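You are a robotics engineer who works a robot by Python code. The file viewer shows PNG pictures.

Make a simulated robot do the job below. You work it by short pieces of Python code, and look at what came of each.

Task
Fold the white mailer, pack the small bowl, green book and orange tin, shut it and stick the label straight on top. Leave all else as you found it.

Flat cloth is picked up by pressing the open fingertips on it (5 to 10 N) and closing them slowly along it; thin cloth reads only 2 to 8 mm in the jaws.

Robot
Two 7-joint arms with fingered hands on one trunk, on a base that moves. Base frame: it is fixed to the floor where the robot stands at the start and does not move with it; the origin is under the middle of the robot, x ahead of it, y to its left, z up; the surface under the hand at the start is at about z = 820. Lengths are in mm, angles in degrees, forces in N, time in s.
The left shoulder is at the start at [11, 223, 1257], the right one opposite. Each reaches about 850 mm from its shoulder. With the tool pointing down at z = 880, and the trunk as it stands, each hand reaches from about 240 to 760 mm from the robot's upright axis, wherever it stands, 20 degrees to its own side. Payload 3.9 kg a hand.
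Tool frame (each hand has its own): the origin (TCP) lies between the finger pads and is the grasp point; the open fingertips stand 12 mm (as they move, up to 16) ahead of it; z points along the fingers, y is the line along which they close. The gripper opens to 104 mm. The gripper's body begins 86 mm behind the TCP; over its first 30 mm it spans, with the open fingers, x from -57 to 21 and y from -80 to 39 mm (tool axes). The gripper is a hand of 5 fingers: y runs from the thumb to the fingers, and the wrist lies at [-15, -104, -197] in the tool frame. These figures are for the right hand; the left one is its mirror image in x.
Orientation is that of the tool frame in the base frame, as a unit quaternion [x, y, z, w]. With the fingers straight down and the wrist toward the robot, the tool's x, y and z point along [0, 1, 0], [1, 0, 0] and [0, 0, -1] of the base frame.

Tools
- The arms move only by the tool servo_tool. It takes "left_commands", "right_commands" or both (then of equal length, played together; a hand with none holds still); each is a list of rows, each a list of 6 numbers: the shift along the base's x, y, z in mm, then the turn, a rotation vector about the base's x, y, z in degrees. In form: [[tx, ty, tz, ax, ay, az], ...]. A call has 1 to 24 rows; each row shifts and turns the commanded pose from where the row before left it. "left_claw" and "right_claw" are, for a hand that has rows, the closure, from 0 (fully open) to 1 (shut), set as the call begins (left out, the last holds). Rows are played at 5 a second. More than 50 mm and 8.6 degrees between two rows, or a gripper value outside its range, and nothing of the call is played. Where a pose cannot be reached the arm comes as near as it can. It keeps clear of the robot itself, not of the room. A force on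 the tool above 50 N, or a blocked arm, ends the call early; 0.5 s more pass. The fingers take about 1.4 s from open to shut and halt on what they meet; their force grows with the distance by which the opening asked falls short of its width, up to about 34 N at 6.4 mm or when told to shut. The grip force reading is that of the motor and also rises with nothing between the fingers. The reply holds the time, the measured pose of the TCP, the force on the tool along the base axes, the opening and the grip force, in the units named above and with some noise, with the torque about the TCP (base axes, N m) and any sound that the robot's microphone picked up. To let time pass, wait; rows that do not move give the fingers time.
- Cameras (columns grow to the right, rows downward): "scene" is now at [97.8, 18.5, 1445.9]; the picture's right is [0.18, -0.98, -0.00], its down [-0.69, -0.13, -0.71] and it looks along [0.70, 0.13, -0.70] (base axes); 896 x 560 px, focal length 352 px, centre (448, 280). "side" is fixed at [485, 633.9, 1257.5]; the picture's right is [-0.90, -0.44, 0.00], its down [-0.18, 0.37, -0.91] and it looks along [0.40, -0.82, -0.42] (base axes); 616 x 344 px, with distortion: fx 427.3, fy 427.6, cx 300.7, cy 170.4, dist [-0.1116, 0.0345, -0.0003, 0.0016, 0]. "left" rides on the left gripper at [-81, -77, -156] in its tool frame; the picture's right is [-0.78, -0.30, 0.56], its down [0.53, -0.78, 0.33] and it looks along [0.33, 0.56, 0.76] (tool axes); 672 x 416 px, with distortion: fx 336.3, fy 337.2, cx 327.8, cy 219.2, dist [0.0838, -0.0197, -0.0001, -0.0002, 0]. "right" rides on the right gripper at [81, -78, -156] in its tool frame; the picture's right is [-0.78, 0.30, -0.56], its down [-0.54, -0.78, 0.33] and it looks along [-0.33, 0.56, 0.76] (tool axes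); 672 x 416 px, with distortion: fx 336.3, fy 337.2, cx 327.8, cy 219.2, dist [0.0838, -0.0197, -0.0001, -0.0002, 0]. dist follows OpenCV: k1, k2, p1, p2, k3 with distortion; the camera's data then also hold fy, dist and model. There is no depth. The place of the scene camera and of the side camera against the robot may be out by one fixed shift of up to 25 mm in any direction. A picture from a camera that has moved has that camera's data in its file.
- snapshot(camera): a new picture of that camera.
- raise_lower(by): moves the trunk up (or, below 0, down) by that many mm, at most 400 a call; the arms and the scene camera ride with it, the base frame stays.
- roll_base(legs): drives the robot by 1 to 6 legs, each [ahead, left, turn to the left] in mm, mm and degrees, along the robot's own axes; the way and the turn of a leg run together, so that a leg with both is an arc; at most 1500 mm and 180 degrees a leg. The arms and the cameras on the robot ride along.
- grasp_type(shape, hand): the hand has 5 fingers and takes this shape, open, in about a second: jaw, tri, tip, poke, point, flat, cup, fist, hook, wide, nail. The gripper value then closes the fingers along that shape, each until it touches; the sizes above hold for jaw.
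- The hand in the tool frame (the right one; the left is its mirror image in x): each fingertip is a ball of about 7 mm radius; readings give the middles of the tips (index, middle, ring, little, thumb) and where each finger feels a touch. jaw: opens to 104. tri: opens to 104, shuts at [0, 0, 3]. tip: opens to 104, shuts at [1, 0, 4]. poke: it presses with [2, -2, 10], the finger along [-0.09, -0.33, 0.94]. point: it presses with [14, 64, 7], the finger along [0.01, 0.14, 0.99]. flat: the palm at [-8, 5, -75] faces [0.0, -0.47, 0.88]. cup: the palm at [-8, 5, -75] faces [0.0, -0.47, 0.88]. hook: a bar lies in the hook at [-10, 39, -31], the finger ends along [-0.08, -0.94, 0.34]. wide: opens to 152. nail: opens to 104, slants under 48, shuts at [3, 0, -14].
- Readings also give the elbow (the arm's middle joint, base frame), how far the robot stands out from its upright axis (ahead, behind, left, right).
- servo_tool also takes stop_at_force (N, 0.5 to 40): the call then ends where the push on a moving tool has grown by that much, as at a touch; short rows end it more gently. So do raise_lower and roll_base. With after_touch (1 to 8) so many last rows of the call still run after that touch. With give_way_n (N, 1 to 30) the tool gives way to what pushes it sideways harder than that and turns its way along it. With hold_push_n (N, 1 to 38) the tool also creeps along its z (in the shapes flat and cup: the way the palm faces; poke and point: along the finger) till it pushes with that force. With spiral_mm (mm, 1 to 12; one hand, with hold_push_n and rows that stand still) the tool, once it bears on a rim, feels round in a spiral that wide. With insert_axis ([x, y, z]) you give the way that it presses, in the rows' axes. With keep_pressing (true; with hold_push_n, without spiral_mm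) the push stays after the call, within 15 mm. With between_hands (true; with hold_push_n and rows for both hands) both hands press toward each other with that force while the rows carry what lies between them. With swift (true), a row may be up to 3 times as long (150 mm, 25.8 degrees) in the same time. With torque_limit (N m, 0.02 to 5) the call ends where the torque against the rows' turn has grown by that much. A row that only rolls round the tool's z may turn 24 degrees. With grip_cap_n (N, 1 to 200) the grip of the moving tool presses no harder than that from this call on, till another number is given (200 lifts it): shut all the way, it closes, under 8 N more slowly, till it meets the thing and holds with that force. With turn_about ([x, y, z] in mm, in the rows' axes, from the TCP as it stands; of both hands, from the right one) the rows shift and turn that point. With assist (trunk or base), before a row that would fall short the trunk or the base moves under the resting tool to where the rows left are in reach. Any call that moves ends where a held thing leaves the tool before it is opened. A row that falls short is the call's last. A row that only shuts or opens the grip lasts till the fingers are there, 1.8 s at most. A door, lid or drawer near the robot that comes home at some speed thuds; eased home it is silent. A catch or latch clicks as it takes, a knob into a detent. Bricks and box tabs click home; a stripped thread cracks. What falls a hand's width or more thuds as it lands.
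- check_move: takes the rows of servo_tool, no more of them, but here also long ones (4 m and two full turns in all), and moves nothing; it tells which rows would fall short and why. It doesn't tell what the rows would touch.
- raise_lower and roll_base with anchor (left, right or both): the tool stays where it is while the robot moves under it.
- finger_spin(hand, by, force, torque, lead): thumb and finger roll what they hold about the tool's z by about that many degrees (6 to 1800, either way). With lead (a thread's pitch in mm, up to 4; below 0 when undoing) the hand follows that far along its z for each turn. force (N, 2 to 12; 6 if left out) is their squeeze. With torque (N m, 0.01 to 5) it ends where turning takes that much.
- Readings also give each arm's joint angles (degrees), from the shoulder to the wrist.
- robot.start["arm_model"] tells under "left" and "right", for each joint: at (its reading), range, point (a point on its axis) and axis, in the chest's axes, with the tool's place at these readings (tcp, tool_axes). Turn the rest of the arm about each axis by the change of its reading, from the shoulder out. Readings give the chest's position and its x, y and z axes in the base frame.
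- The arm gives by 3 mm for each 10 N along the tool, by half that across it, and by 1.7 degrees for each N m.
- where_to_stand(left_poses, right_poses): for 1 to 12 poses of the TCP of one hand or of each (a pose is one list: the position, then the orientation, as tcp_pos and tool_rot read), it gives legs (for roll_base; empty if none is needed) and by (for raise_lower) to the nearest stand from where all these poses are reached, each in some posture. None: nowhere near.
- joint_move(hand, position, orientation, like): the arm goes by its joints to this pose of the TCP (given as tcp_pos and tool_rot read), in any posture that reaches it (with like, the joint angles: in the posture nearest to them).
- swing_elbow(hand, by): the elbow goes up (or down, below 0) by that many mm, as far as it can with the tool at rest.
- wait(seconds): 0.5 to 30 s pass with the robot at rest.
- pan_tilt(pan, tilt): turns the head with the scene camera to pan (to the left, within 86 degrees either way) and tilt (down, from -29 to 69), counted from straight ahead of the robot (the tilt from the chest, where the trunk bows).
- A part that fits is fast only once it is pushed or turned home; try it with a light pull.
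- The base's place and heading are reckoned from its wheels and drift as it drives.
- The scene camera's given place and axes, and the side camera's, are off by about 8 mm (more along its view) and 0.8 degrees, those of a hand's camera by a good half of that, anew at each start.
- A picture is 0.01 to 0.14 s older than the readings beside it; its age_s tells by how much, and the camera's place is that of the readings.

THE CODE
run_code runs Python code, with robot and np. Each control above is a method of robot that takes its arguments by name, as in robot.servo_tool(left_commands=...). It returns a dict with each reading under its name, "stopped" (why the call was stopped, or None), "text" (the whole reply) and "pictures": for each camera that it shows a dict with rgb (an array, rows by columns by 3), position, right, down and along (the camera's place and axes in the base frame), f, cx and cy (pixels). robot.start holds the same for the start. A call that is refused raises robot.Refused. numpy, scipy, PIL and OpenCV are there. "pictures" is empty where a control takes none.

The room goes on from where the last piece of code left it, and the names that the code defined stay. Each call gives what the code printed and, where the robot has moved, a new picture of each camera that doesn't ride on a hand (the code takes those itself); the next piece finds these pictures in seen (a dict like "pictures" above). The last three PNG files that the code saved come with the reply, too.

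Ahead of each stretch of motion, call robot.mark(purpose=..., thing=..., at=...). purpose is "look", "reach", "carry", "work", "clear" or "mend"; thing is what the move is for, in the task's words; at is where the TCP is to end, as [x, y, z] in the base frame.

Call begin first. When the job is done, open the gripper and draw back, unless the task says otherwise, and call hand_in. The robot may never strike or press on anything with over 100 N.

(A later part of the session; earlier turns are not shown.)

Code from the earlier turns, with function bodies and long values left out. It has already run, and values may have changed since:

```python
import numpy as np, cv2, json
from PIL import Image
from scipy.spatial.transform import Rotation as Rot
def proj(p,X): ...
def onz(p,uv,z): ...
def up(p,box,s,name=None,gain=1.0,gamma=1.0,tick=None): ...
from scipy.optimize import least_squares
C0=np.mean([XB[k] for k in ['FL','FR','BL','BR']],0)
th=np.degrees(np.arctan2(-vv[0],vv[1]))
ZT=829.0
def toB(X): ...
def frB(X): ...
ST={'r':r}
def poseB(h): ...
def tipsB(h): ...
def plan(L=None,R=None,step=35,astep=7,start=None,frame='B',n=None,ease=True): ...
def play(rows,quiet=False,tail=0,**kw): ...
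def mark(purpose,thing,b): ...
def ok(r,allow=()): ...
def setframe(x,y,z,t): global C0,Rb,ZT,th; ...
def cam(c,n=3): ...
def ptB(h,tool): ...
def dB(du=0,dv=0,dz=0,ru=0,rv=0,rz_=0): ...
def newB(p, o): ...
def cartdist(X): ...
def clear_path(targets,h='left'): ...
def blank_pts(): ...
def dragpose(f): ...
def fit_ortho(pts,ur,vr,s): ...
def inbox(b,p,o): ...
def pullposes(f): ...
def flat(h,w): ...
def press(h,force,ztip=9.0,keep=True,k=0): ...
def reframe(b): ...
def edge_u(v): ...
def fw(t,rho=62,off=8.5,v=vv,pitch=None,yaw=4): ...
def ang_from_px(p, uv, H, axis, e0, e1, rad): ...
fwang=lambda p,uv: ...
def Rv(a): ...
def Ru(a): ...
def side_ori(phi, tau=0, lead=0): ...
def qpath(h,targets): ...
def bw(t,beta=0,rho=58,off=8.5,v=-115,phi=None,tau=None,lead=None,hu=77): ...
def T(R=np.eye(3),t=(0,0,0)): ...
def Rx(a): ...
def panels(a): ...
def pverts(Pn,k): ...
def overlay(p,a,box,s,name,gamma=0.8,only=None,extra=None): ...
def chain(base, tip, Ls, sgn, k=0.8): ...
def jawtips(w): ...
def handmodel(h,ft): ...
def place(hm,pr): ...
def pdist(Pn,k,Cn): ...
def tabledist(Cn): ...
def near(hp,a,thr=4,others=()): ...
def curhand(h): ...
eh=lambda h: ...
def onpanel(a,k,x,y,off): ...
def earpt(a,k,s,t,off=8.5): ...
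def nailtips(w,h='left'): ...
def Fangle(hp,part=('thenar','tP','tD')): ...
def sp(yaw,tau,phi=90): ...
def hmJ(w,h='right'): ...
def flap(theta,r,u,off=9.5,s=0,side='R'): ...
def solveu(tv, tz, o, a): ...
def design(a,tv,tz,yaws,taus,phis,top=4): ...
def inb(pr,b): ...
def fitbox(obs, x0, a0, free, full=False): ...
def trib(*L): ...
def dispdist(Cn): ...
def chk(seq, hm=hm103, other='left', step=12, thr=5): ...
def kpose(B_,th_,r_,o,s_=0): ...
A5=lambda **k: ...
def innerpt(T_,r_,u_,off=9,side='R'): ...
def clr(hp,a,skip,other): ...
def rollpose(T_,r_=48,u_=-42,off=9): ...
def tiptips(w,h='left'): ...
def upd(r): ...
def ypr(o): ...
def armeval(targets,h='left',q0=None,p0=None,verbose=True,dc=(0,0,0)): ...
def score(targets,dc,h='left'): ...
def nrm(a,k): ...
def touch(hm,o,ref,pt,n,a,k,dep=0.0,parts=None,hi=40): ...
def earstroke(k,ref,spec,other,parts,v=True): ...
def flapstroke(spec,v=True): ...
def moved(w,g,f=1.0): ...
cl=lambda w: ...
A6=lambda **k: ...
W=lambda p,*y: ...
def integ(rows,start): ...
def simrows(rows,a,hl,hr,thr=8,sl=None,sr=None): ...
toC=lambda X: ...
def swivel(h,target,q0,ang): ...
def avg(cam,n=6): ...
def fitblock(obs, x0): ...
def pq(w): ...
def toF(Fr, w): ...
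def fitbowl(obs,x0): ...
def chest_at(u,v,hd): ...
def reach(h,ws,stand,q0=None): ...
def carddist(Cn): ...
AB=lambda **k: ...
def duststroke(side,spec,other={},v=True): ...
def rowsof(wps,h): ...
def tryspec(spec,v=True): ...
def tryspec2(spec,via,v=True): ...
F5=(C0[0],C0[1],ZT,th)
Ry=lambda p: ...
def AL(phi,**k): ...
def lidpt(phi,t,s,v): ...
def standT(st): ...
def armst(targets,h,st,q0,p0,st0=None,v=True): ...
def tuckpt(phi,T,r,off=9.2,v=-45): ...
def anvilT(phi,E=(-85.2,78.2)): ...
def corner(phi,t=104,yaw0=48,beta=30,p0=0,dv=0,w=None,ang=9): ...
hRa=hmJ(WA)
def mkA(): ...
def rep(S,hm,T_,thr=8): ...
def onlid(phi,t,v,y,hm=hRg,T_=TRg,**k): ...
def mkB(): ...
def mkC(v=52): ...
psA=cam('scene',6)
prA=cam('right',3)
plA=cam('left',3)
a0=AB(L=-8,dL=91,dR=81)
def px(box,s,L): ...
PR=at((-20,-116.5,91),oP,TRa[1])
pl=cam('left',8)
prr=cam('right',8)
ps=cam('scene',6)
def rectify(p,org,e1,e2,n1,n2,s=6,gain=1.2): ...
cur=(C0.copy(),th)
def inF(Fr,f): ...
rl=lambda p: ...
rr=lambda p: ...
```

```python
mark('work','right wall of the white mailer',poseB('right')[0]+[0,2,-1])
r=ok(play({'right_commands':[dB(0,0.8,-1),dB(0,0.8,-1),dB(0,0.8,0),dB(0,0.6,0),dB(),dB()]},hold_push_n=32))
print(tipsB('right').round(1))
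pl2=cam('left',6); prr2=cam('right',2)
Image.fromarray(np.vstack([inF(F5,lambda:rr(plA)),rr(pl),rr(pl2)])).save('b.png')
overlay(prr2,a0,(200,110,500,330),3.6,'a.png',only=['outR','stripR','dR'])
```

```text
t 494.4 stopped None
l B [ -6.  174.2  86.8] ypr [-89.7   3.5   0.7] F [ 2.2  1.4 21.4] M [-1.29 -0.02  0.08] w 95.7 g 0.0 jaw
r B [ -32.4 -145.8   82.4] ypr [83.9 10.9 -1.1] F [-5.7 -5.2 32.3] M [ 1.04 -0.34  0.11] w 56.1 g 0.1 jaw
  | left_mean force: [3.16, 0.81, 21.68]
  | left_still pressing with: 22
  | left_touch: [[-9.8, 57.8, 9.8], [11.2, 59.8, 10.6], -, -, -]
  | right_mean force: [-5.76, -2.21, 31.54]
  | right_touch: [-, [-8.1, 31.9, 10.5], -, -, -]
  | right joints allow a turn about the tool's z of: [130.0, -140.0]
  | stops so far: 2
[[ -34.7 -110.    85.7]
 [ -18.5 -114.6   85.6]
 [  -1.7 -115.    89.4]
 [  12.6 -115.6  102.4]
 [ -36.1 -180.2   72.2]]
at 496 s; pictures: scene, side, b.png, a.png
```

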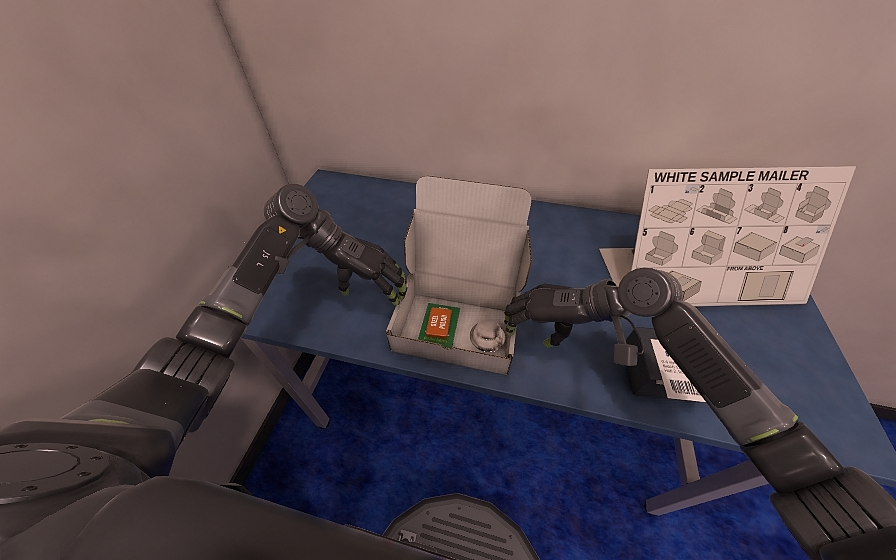

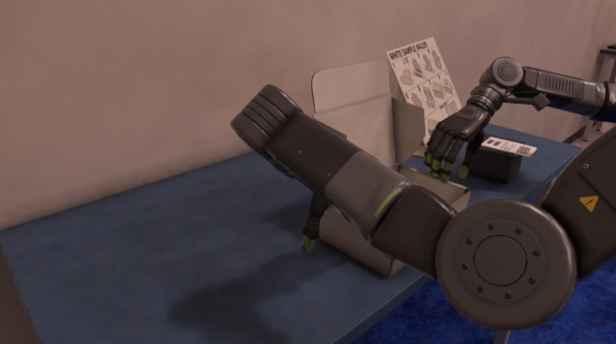

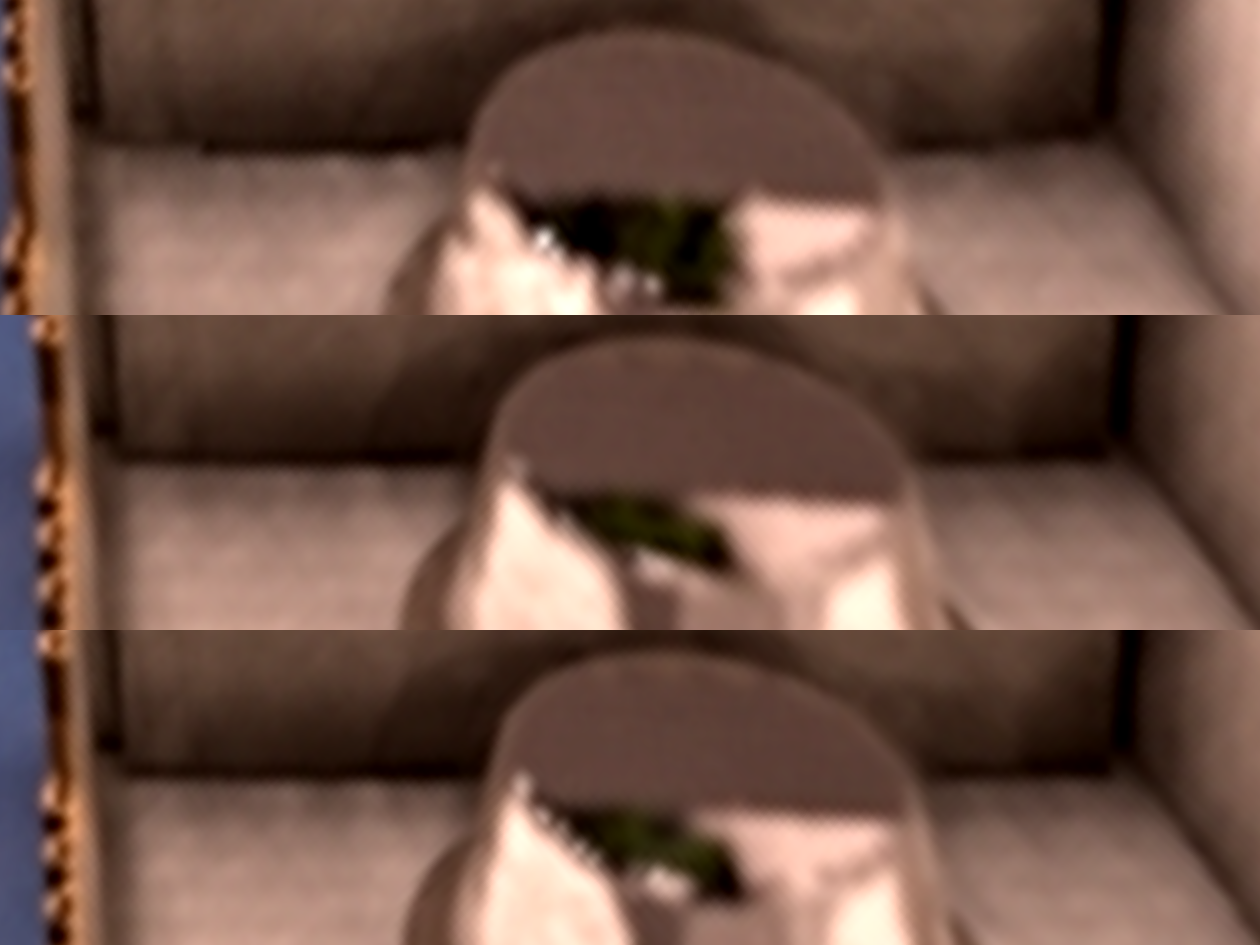

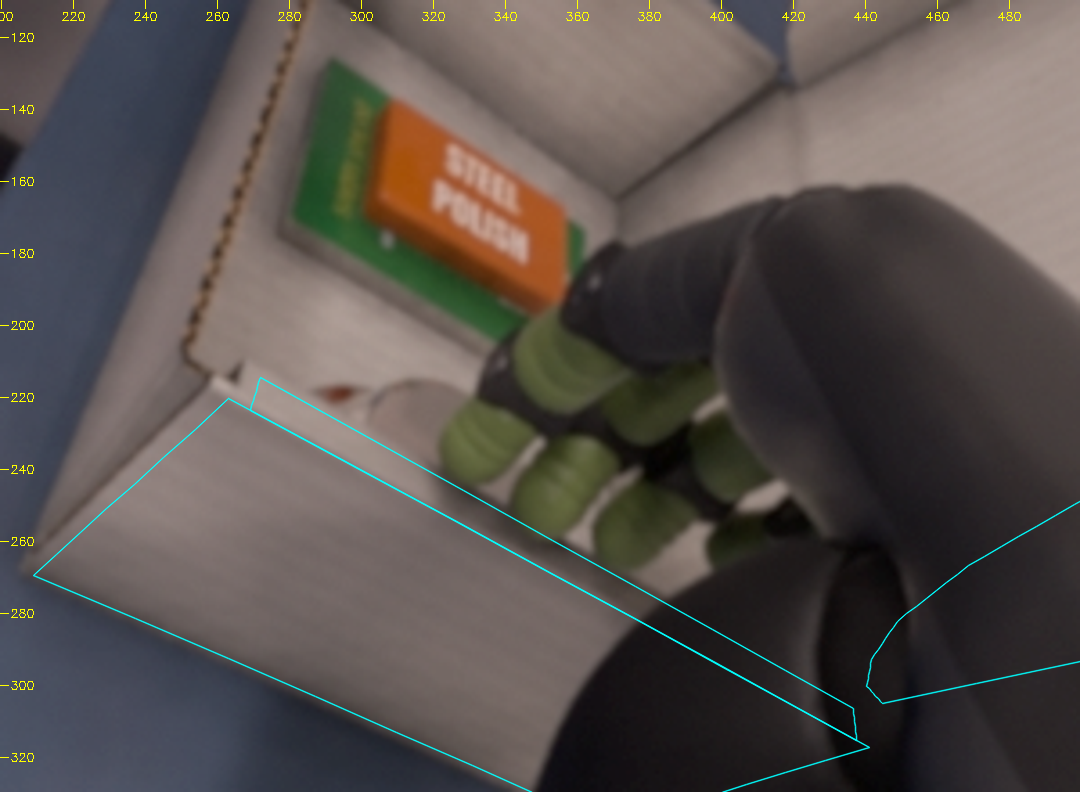

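```python
import gc
found=[]
for o in gc.get_objects():
    if isinstance(o,dict) and isinstance(o.get('text',None),str) and 'time' in o:
        found.append((o['time'],'heard' in o['text']))
print(sorted(set(found)))
print([k for k in dir(robot) if not k.startswith('__')])
# feet of the inner walls, on the floor's top
print('right foot',toB(onz(pl,px((190,0),6,[(455,757),(975,290),(800,455)]),ZT+2.5)).round(1).tolist())
print('left foot',toB(onz(prr,px((270,60),7,[(725,718),(160,310),(450,535)]),ZT+2.5)).round(1).tolist())
print('right outer foot',toB(onz(prr2,px((200,110),3.6,[(22,572),(470,775)]),ZT+1)).round(1).tolist())
up(pl,(280,160,470,300),6,'a.png',gamma=0.7,tick=20);
```

```text
[(0.0, False), (17.0, False), (19.4, False), (494.4, False)]
['Refused', '_answer', '_n', 'start']
right foot [[69.7, -118.8, 2.5], [-71.6, -116.1, 2.5], [-27.7, -115.3, 2.5]]
left foot [[76.2, 120.5, 2.5], [-56.4, 117.4, 2.5], [7.6, 115.0, 2.5]]
right outer foot [[-80.7, -119.8, 1.0], [33.2, -121.9, 1.0]]
at 496 s; pictures: a.png
```

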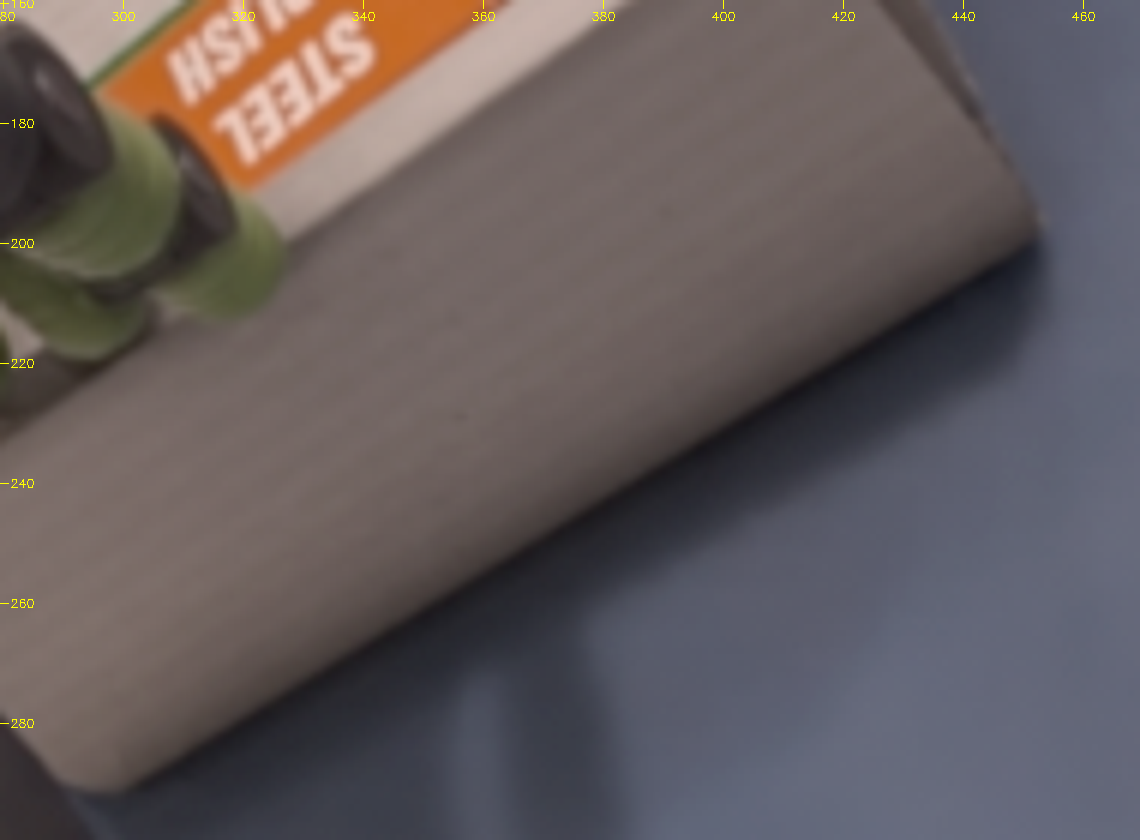

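```python
print(tipsB('left').round(1))
mark('work','white mailer',poseB('left')[0]+[0,4,0])
r=ok(play({'left_commands':[dB(-0.5,1.8,0),dB(-0.5,1.8,0),dB(0,1.2,0),dB()]},hold_push_n=22,keep_pressing=True))
print(tipsB('left').round(1))
prr=cam('right',3); ps=cam('scene',3); pl=cam('left',2)
overlay(prr,a0,(270,20,470,200),5,'a.png',gamma=0.7,only=['stripL','dL','lid'])
overlay(ps,a0,(370,190,550,385),5,'b.png',only=['stripL','stripR','dL','dR','lid','front'])
overlay(pl,a0,(180,80,480,300),3.6,'c.png',only=['dL','outL','stripL'])
```

```text
[[-11.5 121.5  84.8]
 [  5.2 115.4  86.6]
 [ 22.1 114.2  89.2]
 [ 36.5 118.6 110. ]
 [ -6.4 232.9  81.9]]
t 497.7 stopped None
l B [ -7.5 179.3  85.5] ypr [-89.8   3.8   0.7] F [ 2.6  0.5 22.9] M [-1.41  0.02  0.11] w 95.2 g 0.1 jaw
r B [ -31.5 -145.3   79.1] ypr [83.7 10.3 -1.5] F [-2.  -0.1 22.5] M [ 0.71 -0.68 -0.07] w 61.6 g 0.1 jaw
  | left_still pressing with: 22
  | left_touch: [[-9.8, 58.9, 8.5], [11.1, 61.3, 9.9], -, -, -]
  | right_touch: [[5.7, 33.3, 6.0], [-11.9, 35.7, 7.7], [-29.9, 33.2, 6.0], -, -]
  | left joints allow a turn about the tool's z of: [300.0, -80.0]
  | stops so far: 2
[[-13.4 124.8  85. ]
 [  3.  119.5  86.4]
 [ 20.5 119.3  88.3]
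 [ 34.9 123.7 109. ]
 [ -7.8 237.9  80.3]]
at 500 s; pictures: scene, side, a.png, b.png, c.png
```

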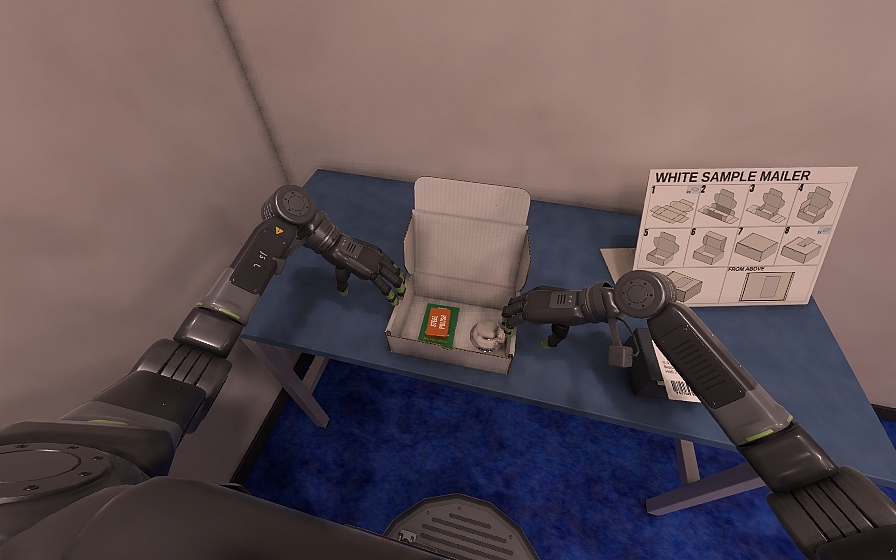

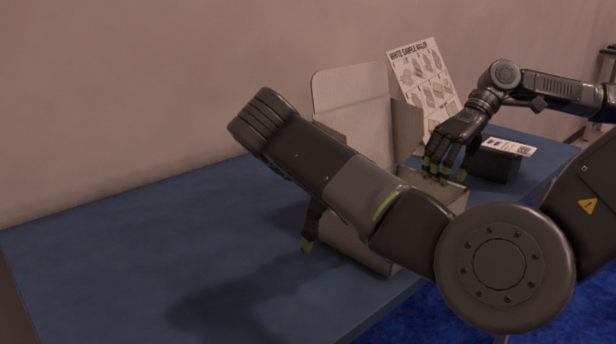

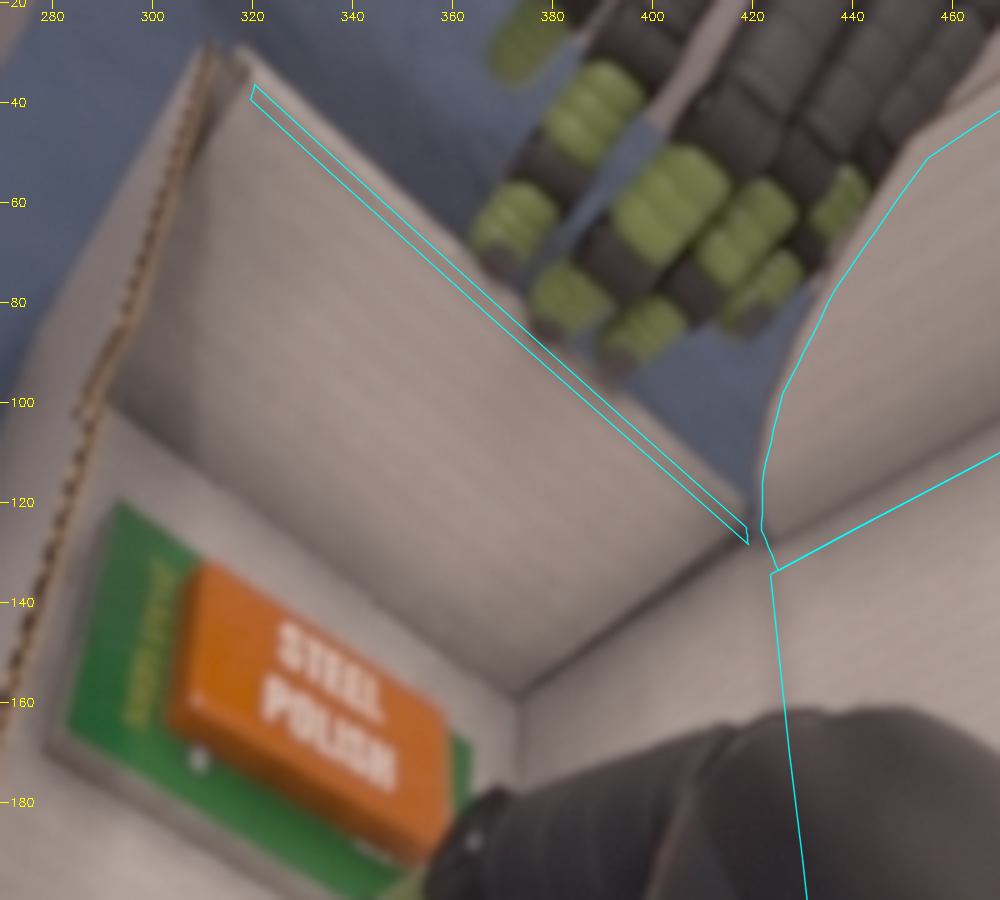

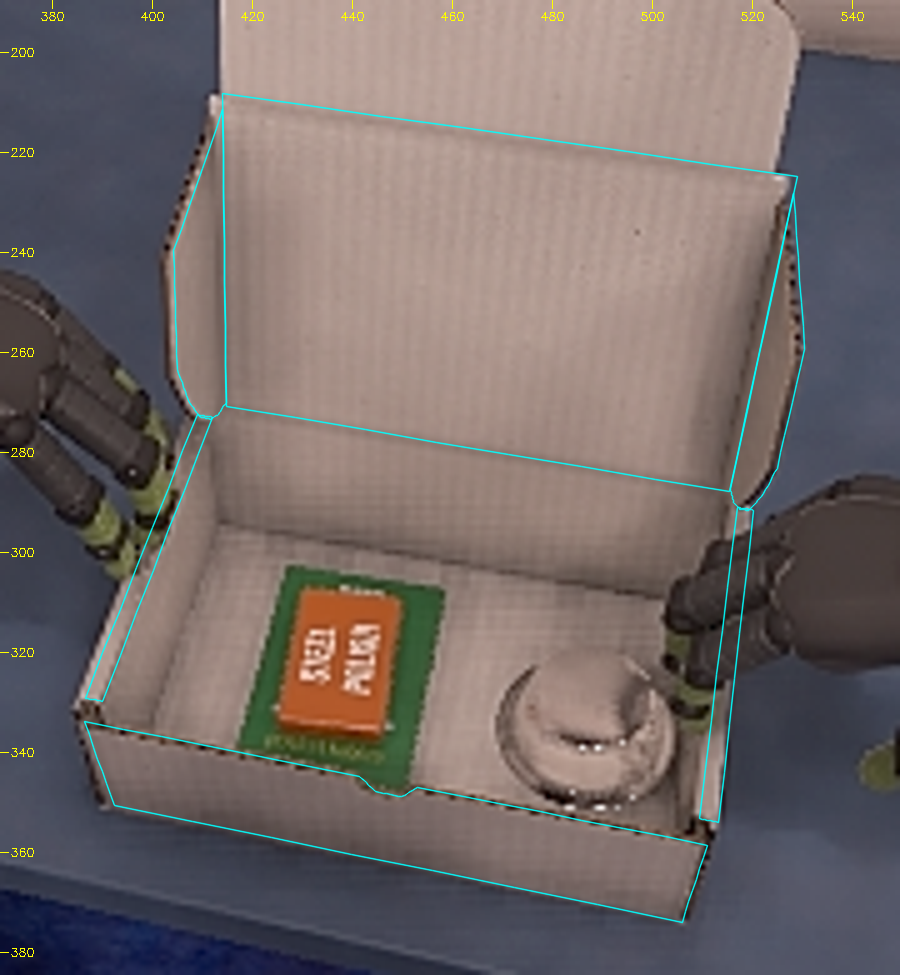

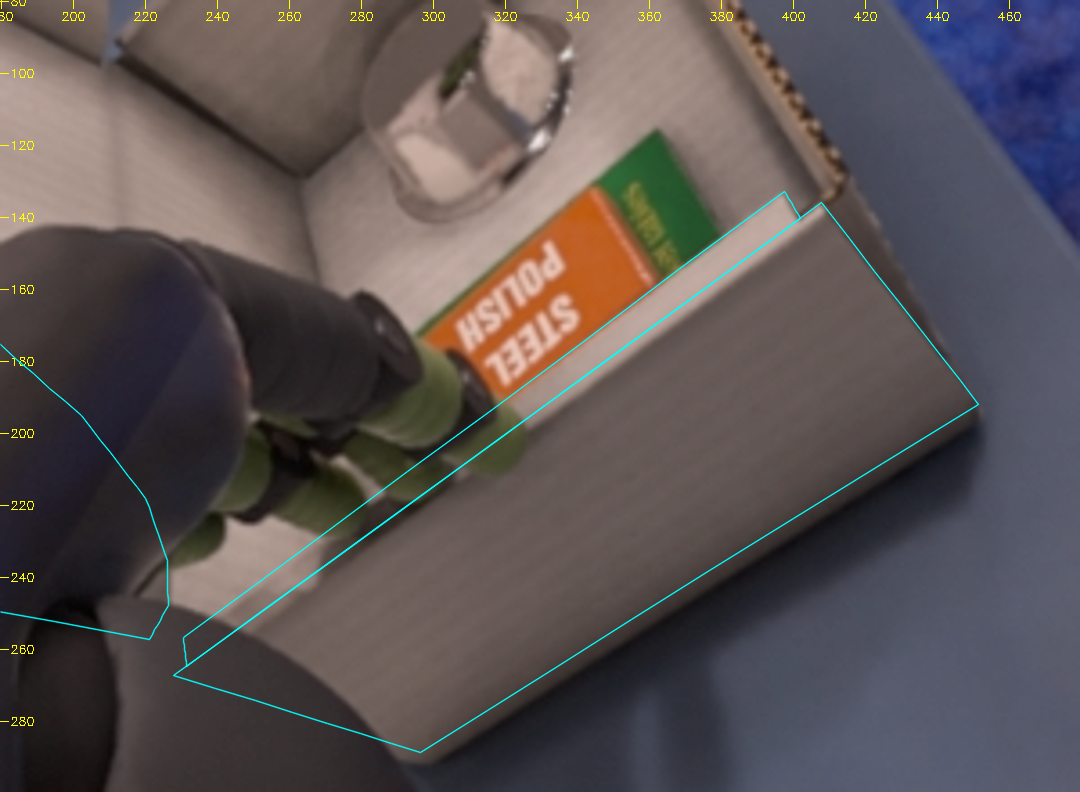

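```python
reframe((-1,4,0)); F7=(C0[0],C0[1],ZT,th)
STA=mkA(); w0=STA[0][1]; p,o=poseB('right')
AP2=[(p+[0,0,16],o),W((-20,-176,124),70,6,10),W((42,-186,168),42,2,36),(w0[0]+[8,-58,-1],w0[1]),(w0[0]+[8,-40,0],w0[1]),(w0[0]+[6,-22,0],w0[1])]
chk([(a0,w) for w in AP2],hm=hRa,other=None,thr=6)
rows=plan(R=AP2,step=26,astep=7.5); rows['right_commands']=[dB(0,0,9)]+rows['right_commands']
c=robot.check_move(**rows); assert 'every row' in c['text']
mark('reach','lid of the white mailer',AP2[-1][0])
r=ok(play(rows)); print(tipsB('right').round(1)); print(tipsB('left').round(1))
prr=cam('right',3); ps=cam('scene',3); pl3=cam('left',5)
Image.fromarray(np.vstack([inF(F5,lambda:rr(plA)),rr(pl2),rr(pl3)])).save('a.png')
overlay(ps,a0,(370,190,580,385),5,'b.png',only=['stripL','stripR','dL','dR','lid','front'])
overlay(prr,a0,(0,0,672,416),1.6,'c.png',only=['lid','tuck','dR','dL','stripL','stripR'])
```

```text
[ -28. -156.  102.] dR:{lP: 2, lM: 2} 
t 505.8 stopped None
l B [ -7.2 178.5  54.9] ypr [-89.9   1.   -0.2] F [0.2 0.2 0.3] M [-0.01  0.04  0.  ] w 98.1 g 0.2 jaw
r B [  91.4 -119.8  186.2] ypr [31.8 -1.7 49.7] F [-0.4 -0.4  0.4] M [0.01 0.   0.  ] w 55.8 g 0.1 jaw
  | left_still pressing with: 22
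  | left_touch: [[-17.6, 39.9, -56.4], -, -, -, -]
  | right joints allow a turn about the tool's z of: [100.0, -30.0]
  | stops so far: 2
[[ 117.5  -95.9  186.7]
 [ 123.4 -105.1  173.8]
 [ 132.  -117.   164.5]
 [ 141.7 -131.1  161. ]
 [  59.4 -136.5  185.2]]
[[-13.1 120.5  53.3]
 [  3.8 119.   51.7]
 [ 20.7 118.3  54.2]
 [ 35.5 121.7  74.9]
 [ -7.4 237.3  52.6]]
at 508 s; pictures: scene, side, a.png, b.png, c.png
```

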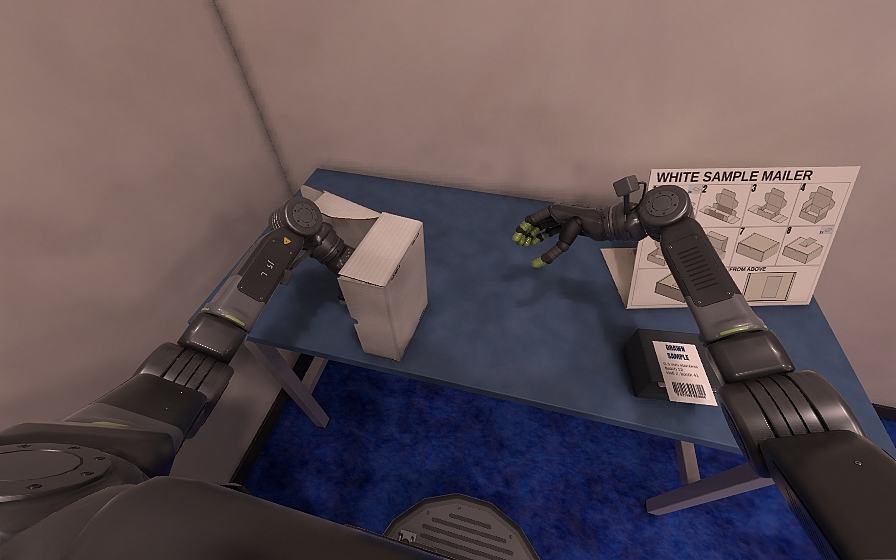

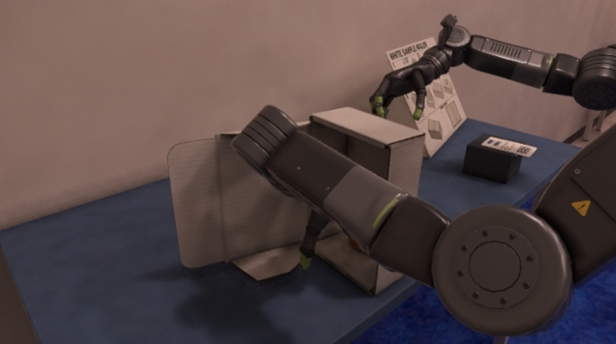

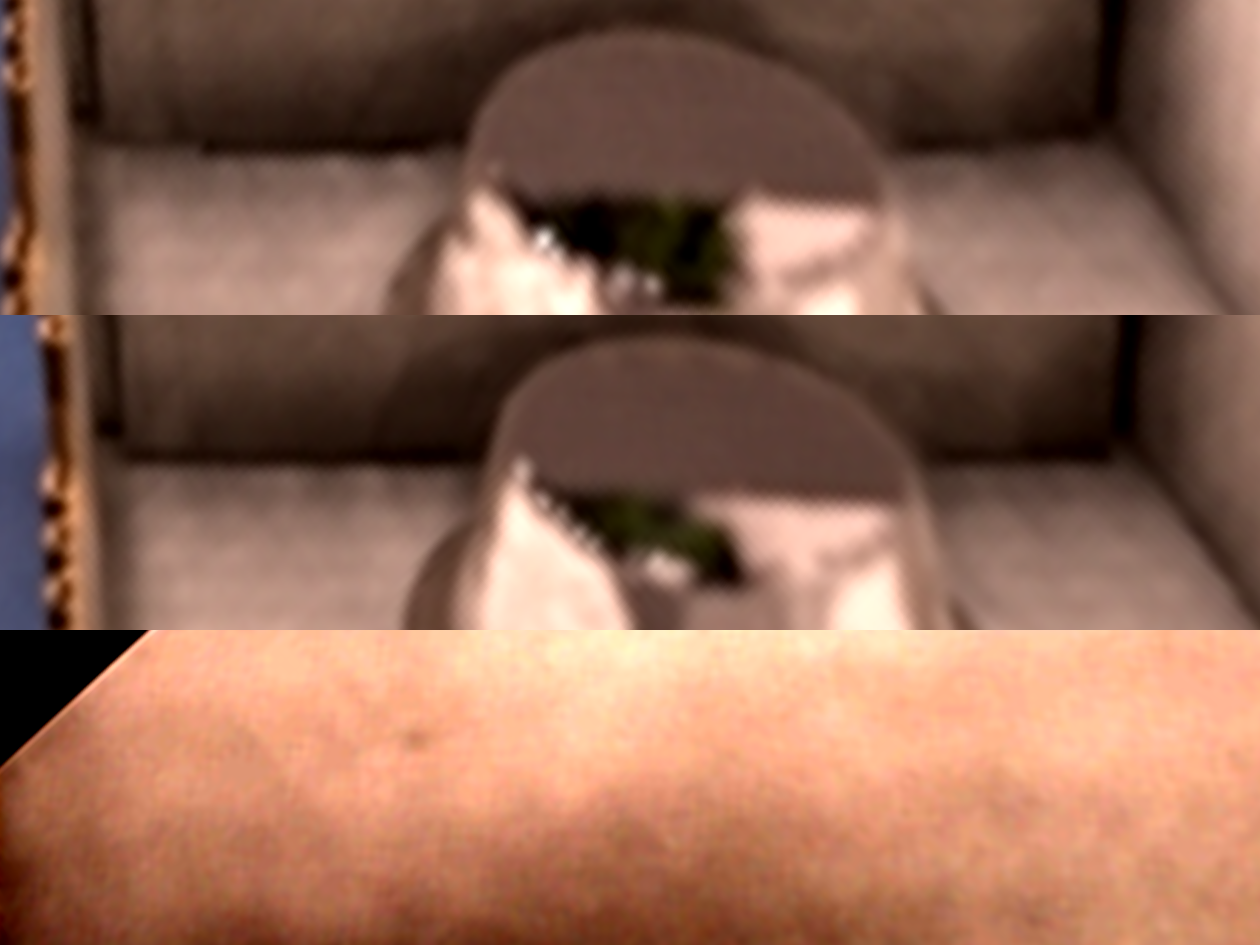

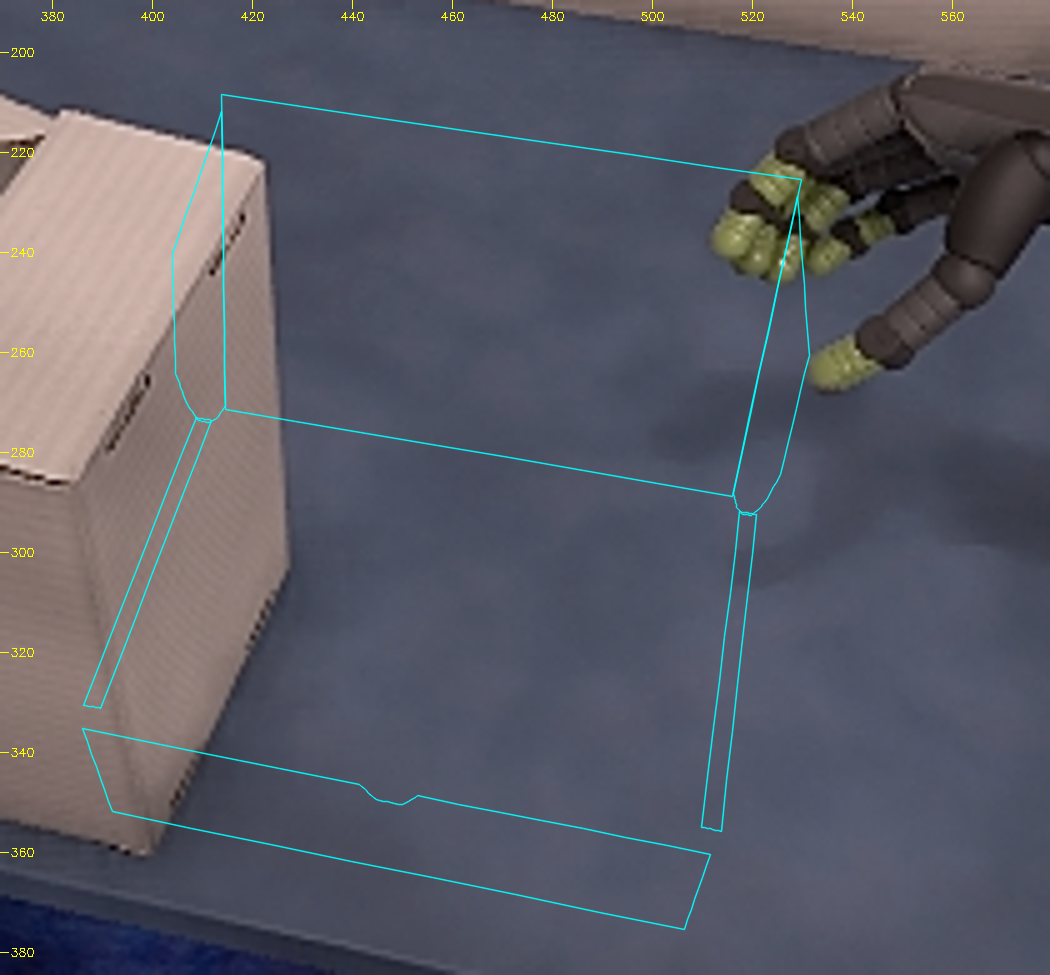

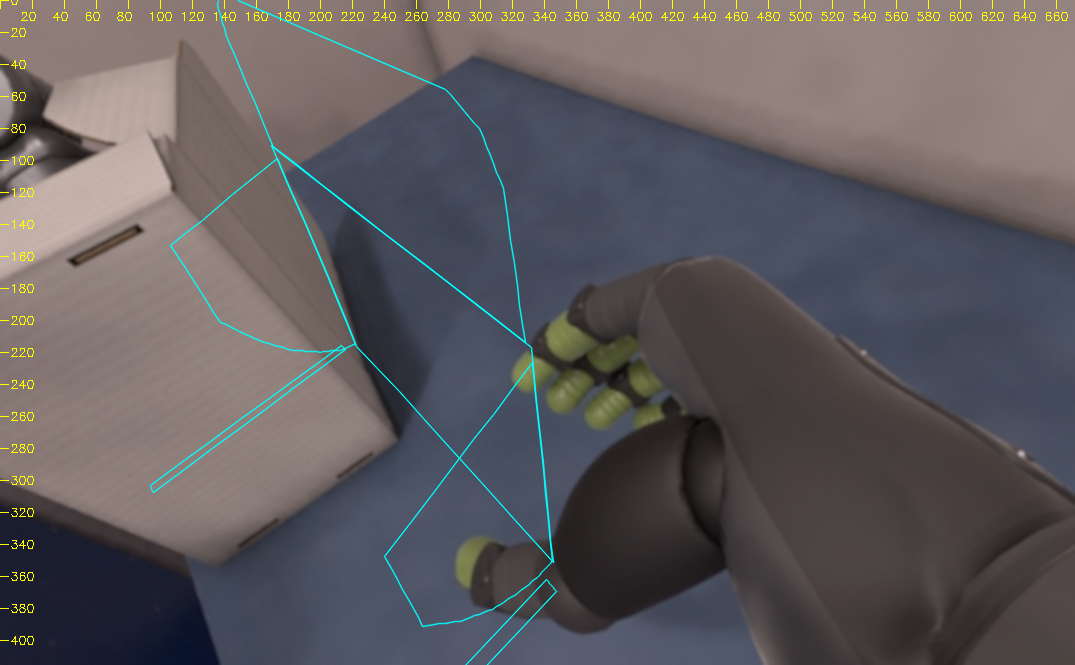

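```python
ps=cam('scene',6); pl=cam('left',5); pd=cam('side',6); prr=cam('right',4)
up(ps,(240,160,460,390),4.8,'a.png',gamma=0.7,tick=20)
up(pl,(0,0,672,416),1.8,'b.png',gamma=0.6,gain=1.2,tick=40)
up(pd,(150,90,450,320),4.2,'c.png',gamma=0.55,gain=1.2,tick=20)
print(ST['r']['text'])
```

```text
time: 505.8
left_tcp_pos: [679.5, 137.8, 875.1]
left_tool_rot: [0.986, -0.168, -0.003, 0.008]
left_contact_force: [0.3, 0.1, 0.3]
left_still pressing with: 22
left_moment: [0.0, 0.04, 0.0]
left_gripper_width: 98.1
left_grip_force: 0.2
left_shape: jaw
left_fingertips: [[-6.0, 57.9, 2.6], [10.9, 59.5, 4.2], [27.8, 60.2, 1.6], [42.5, 57.2, -19.2], [-0.1, -58.8, 1.3]]
left_touch: [[-17.6, 39.9, -56.4], -, -, -, -]
left_joint angles: [28.1, 34.7, -13.8, 74.6, -104.9, 93.5, 98.0]
left_elbow: [445.9, 344.4, 1046.7]
right_tcp_pos: [673.1, -176.3, 1006.4]
right_tool_rot: [0.574, 0.703, 0.253, -0.336]
right_contact_force: [-0.5, -0.2, 0.4]
right_moment: [0.01, 0.0, 0.0]
right_gripper_width: 55.8
right_grip_force: 0.1
right_shape: jaw
right_fingertips: [[5.4, 34.8, 4.0], [-11.5, 35.3, 4.0], [-28.0, 36.6, -1.2], [-41.7, 37.5, -12.0], [0.1, -35.9, 3.4]]
right_joint angles: [51.5, 12.4, -33.7, 58.2, 84.0, -70.1, 0.3]
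right_elbow: [305.5, -339.6, 1093.9]
right joints allow a turn about the tool's z of: [100.0, -30.0]
trunk travel left (down, up): [-394.0, -3.0]
robot x, y, heading: [155.7, 22.8, -21.6]
stands out: [639.0, 297.0, 478.0, 356.0]
chest position: [128.8, 34.3, 1278.6]
chest axes: [[0.9313, -0.3642, -0.002], [0.3642, 0.9313, -0.001], [0.0022, 0.0002, 1.0]]
head pan, tilt: [15.0, 50.0]
stops so far: 2
at 512 s; pictures: a.png, b.png, c.png
```

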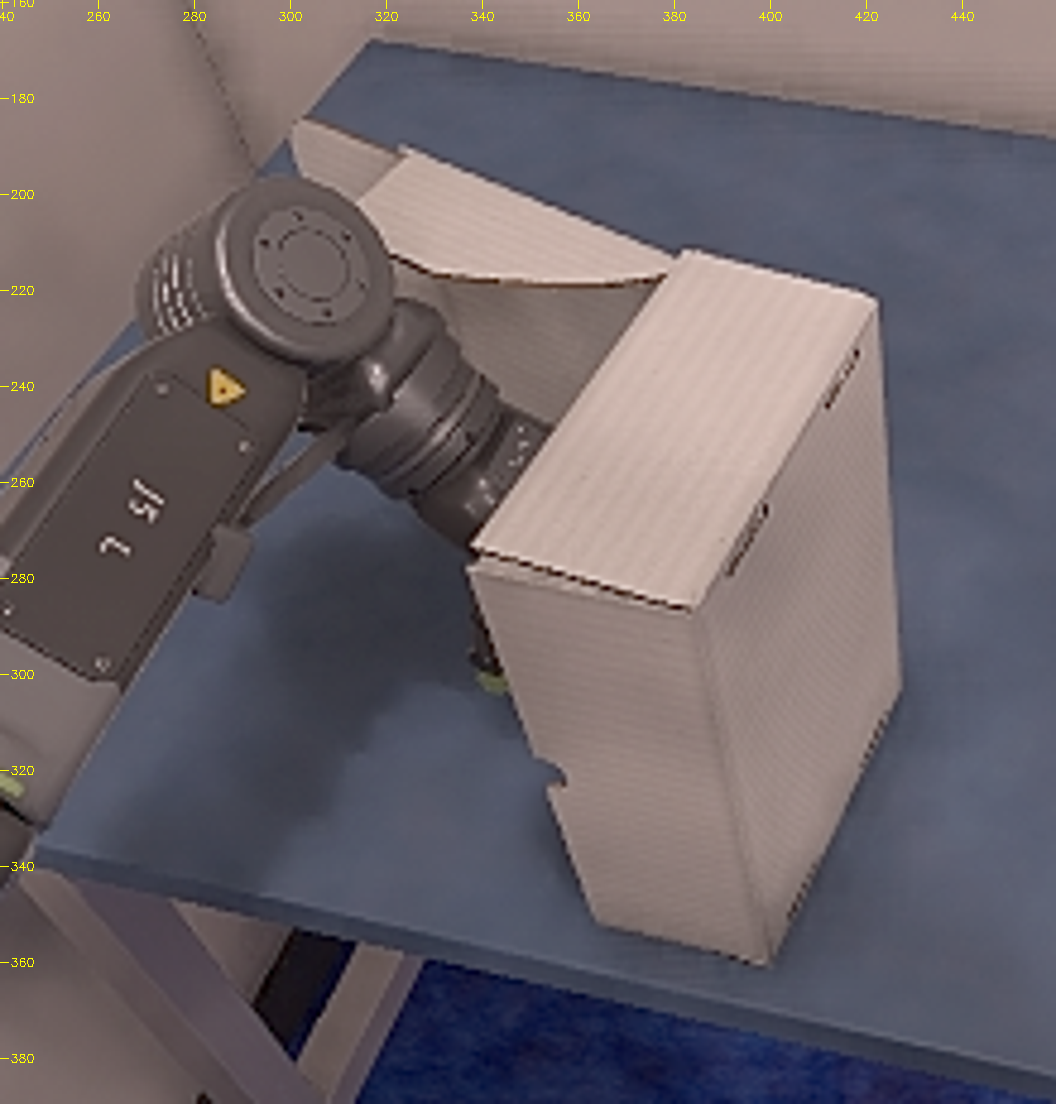

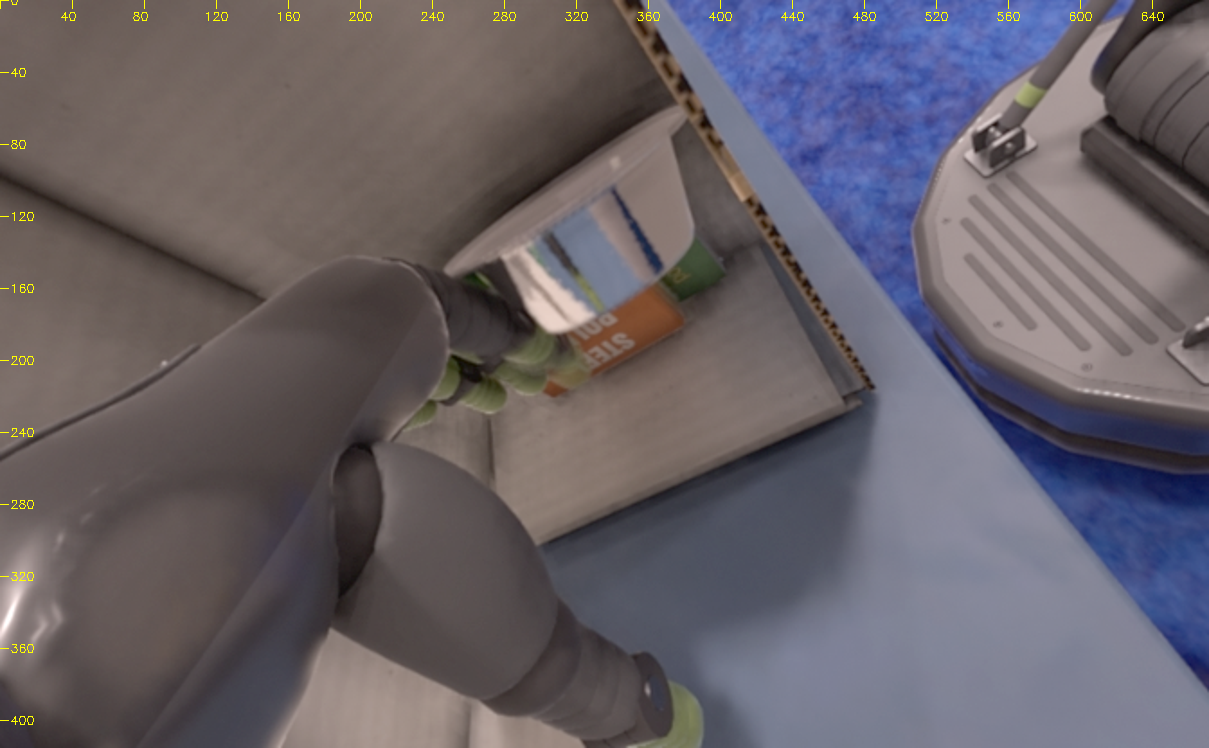

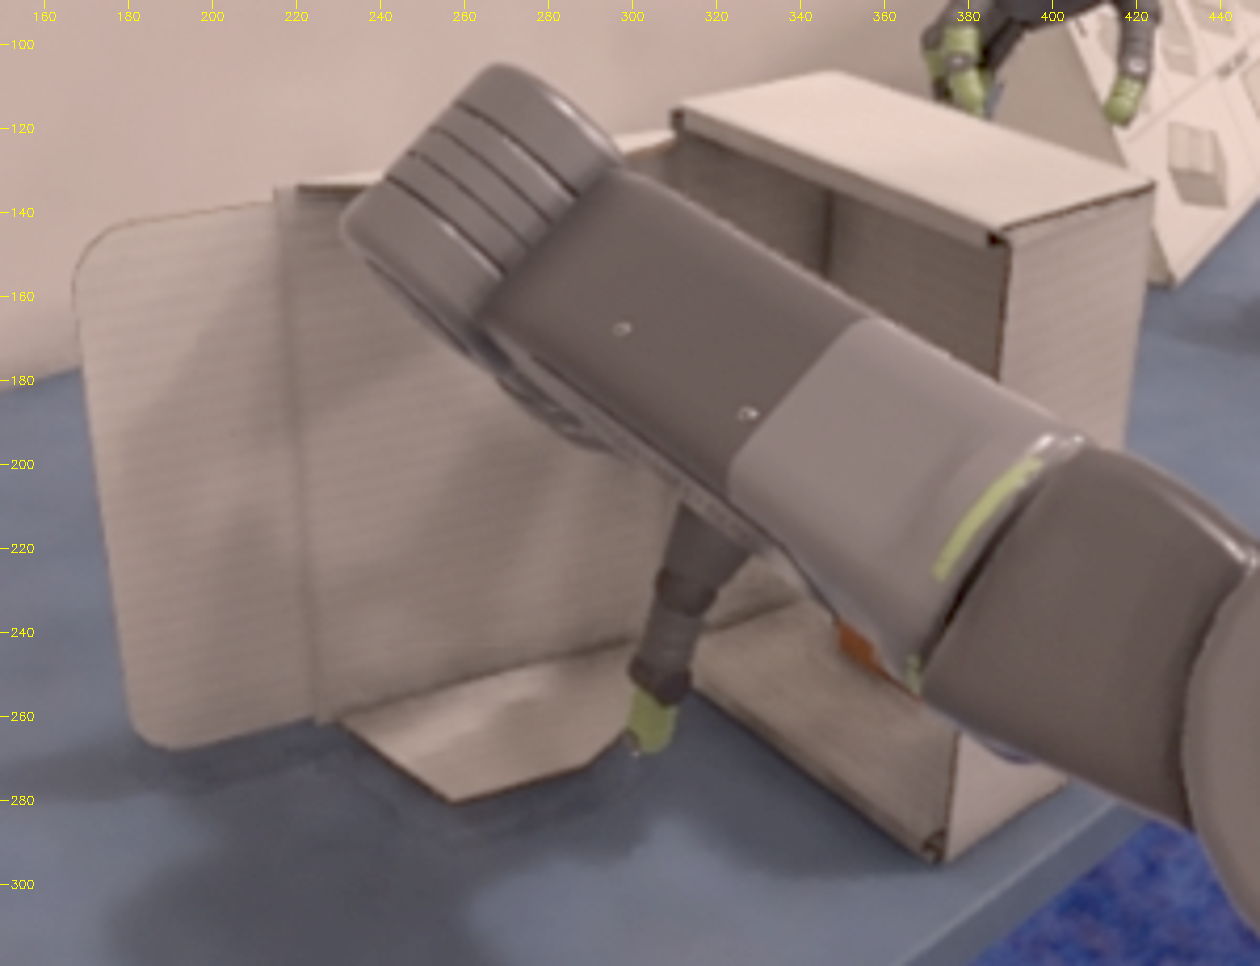

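```python
def fit6(obs,x0,a0,free,fixrp=None):
    def unpack(z):
        a=dict(a0); a.update(zip(free,z[6:])); return a,Rot.from_euler('ZYX',z[3:6],degrees=True).as_matrix(),np.array(z[:3])
    def f(z):
        a,R,t=unpack(z); Pn=panels(a); res=[]
        for p,box,s,L in obs:
            X=np.array([R@(Pn[k][0]@np.array([x,y,0,1.]))[:3]+t for k,x,y,_,_ in L]); uv=np.array([(c[3]/s+box[0]-.5,c[4]/s+box[1]-.5) for c in L])
            res.append((proj(p,frB(X))-uv).ravel())
        if fixrp is not None: res.append(5*(z[4:6]-fixrp))
        return np.concatenate(res)
    so=least_squares(f,list(x0)+[a0.get(k,0) for k in free],loss='soft_l1'); a,R,t=unpack(so.x)
    print('pose',so.x[:6].round(1),{k:round(float(a[k]),1) for k in free},'rms',np.sqrt((so.fun**2).mean()).round(2),'max',np.abs(so.fun).max().round(1)); return a,R,t
oS=(ps,(240,160),4.8,[('outR',0,78.5,877,298),('outR',0,-78.5,697,609),('outR',78,78.5,683,251),('outR',78,-78.5,472,547),('outL',0,78.5,770,966),('outL',0,-78.5,902,690),('front',77,-118,598,922),('front',77,118,470,568),('lid',150,-110,402,147),('dR',68,66,432,273)])
oD=(pd,(150,90),4.2,[('lid',150,-110,275,187),('lid',150,110,315,725),('dL',68,-119,455,802),('dL',68,-66,587,765),('outR',78,78.5,672,110),('outR',0,78.5,832,72),('outR',0,-78.5,1153,185),('outR',78,-78.5,1000,232),('outL',78,78.5,938,862)])
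oLc=(pl,(0,0),1.8,[('outL',78,78.5,862,403),('front',77,-118,873,388)])
oRc=(prr,(0,0),1.6,[('outR',0,78.5,172,191),('outL',0,-78.5,398,440),('outL',0,78.5,220,565),('outR',78,78.5,150,133),('lid',150,-110,181,41),('dR',68,119,52,81)])
aT,RT,tT=fit6([oS,oLc,oRc],[0,85,121,0,0,-90],a0,['L','dR'])
aT2,_,_=fit6([oD],[0,85,121,0,0,-90],aT,['L','dL'],fixrp=np.array([0,-89]))
aT['dL']=aT2['dL']
up(prr,(20,110,140,190),10,'a.png',gamma=0.8,tick=20); up(prr,(130,260,260,360),9,'b.png',gamma=0.7,gain=1.2,tick=20)
up(ps,(620,320,730,415),9,'c.png',gamma=0.7,tick=10);
```

```text
pose [-15.8  85.5 122.3  -6.4  -0.7 -90. ] {'L': -8.0, 'dR': 75.0} rms 1.75 max 7.6
pose [ -5.6  78.8 119.3  -6.4   0.1 -89.1] {'L': -6.8, 'dL': 91.5} rms 0.68 max 1.4
at 512 s; pictures: a.png, b.png, c.png
```

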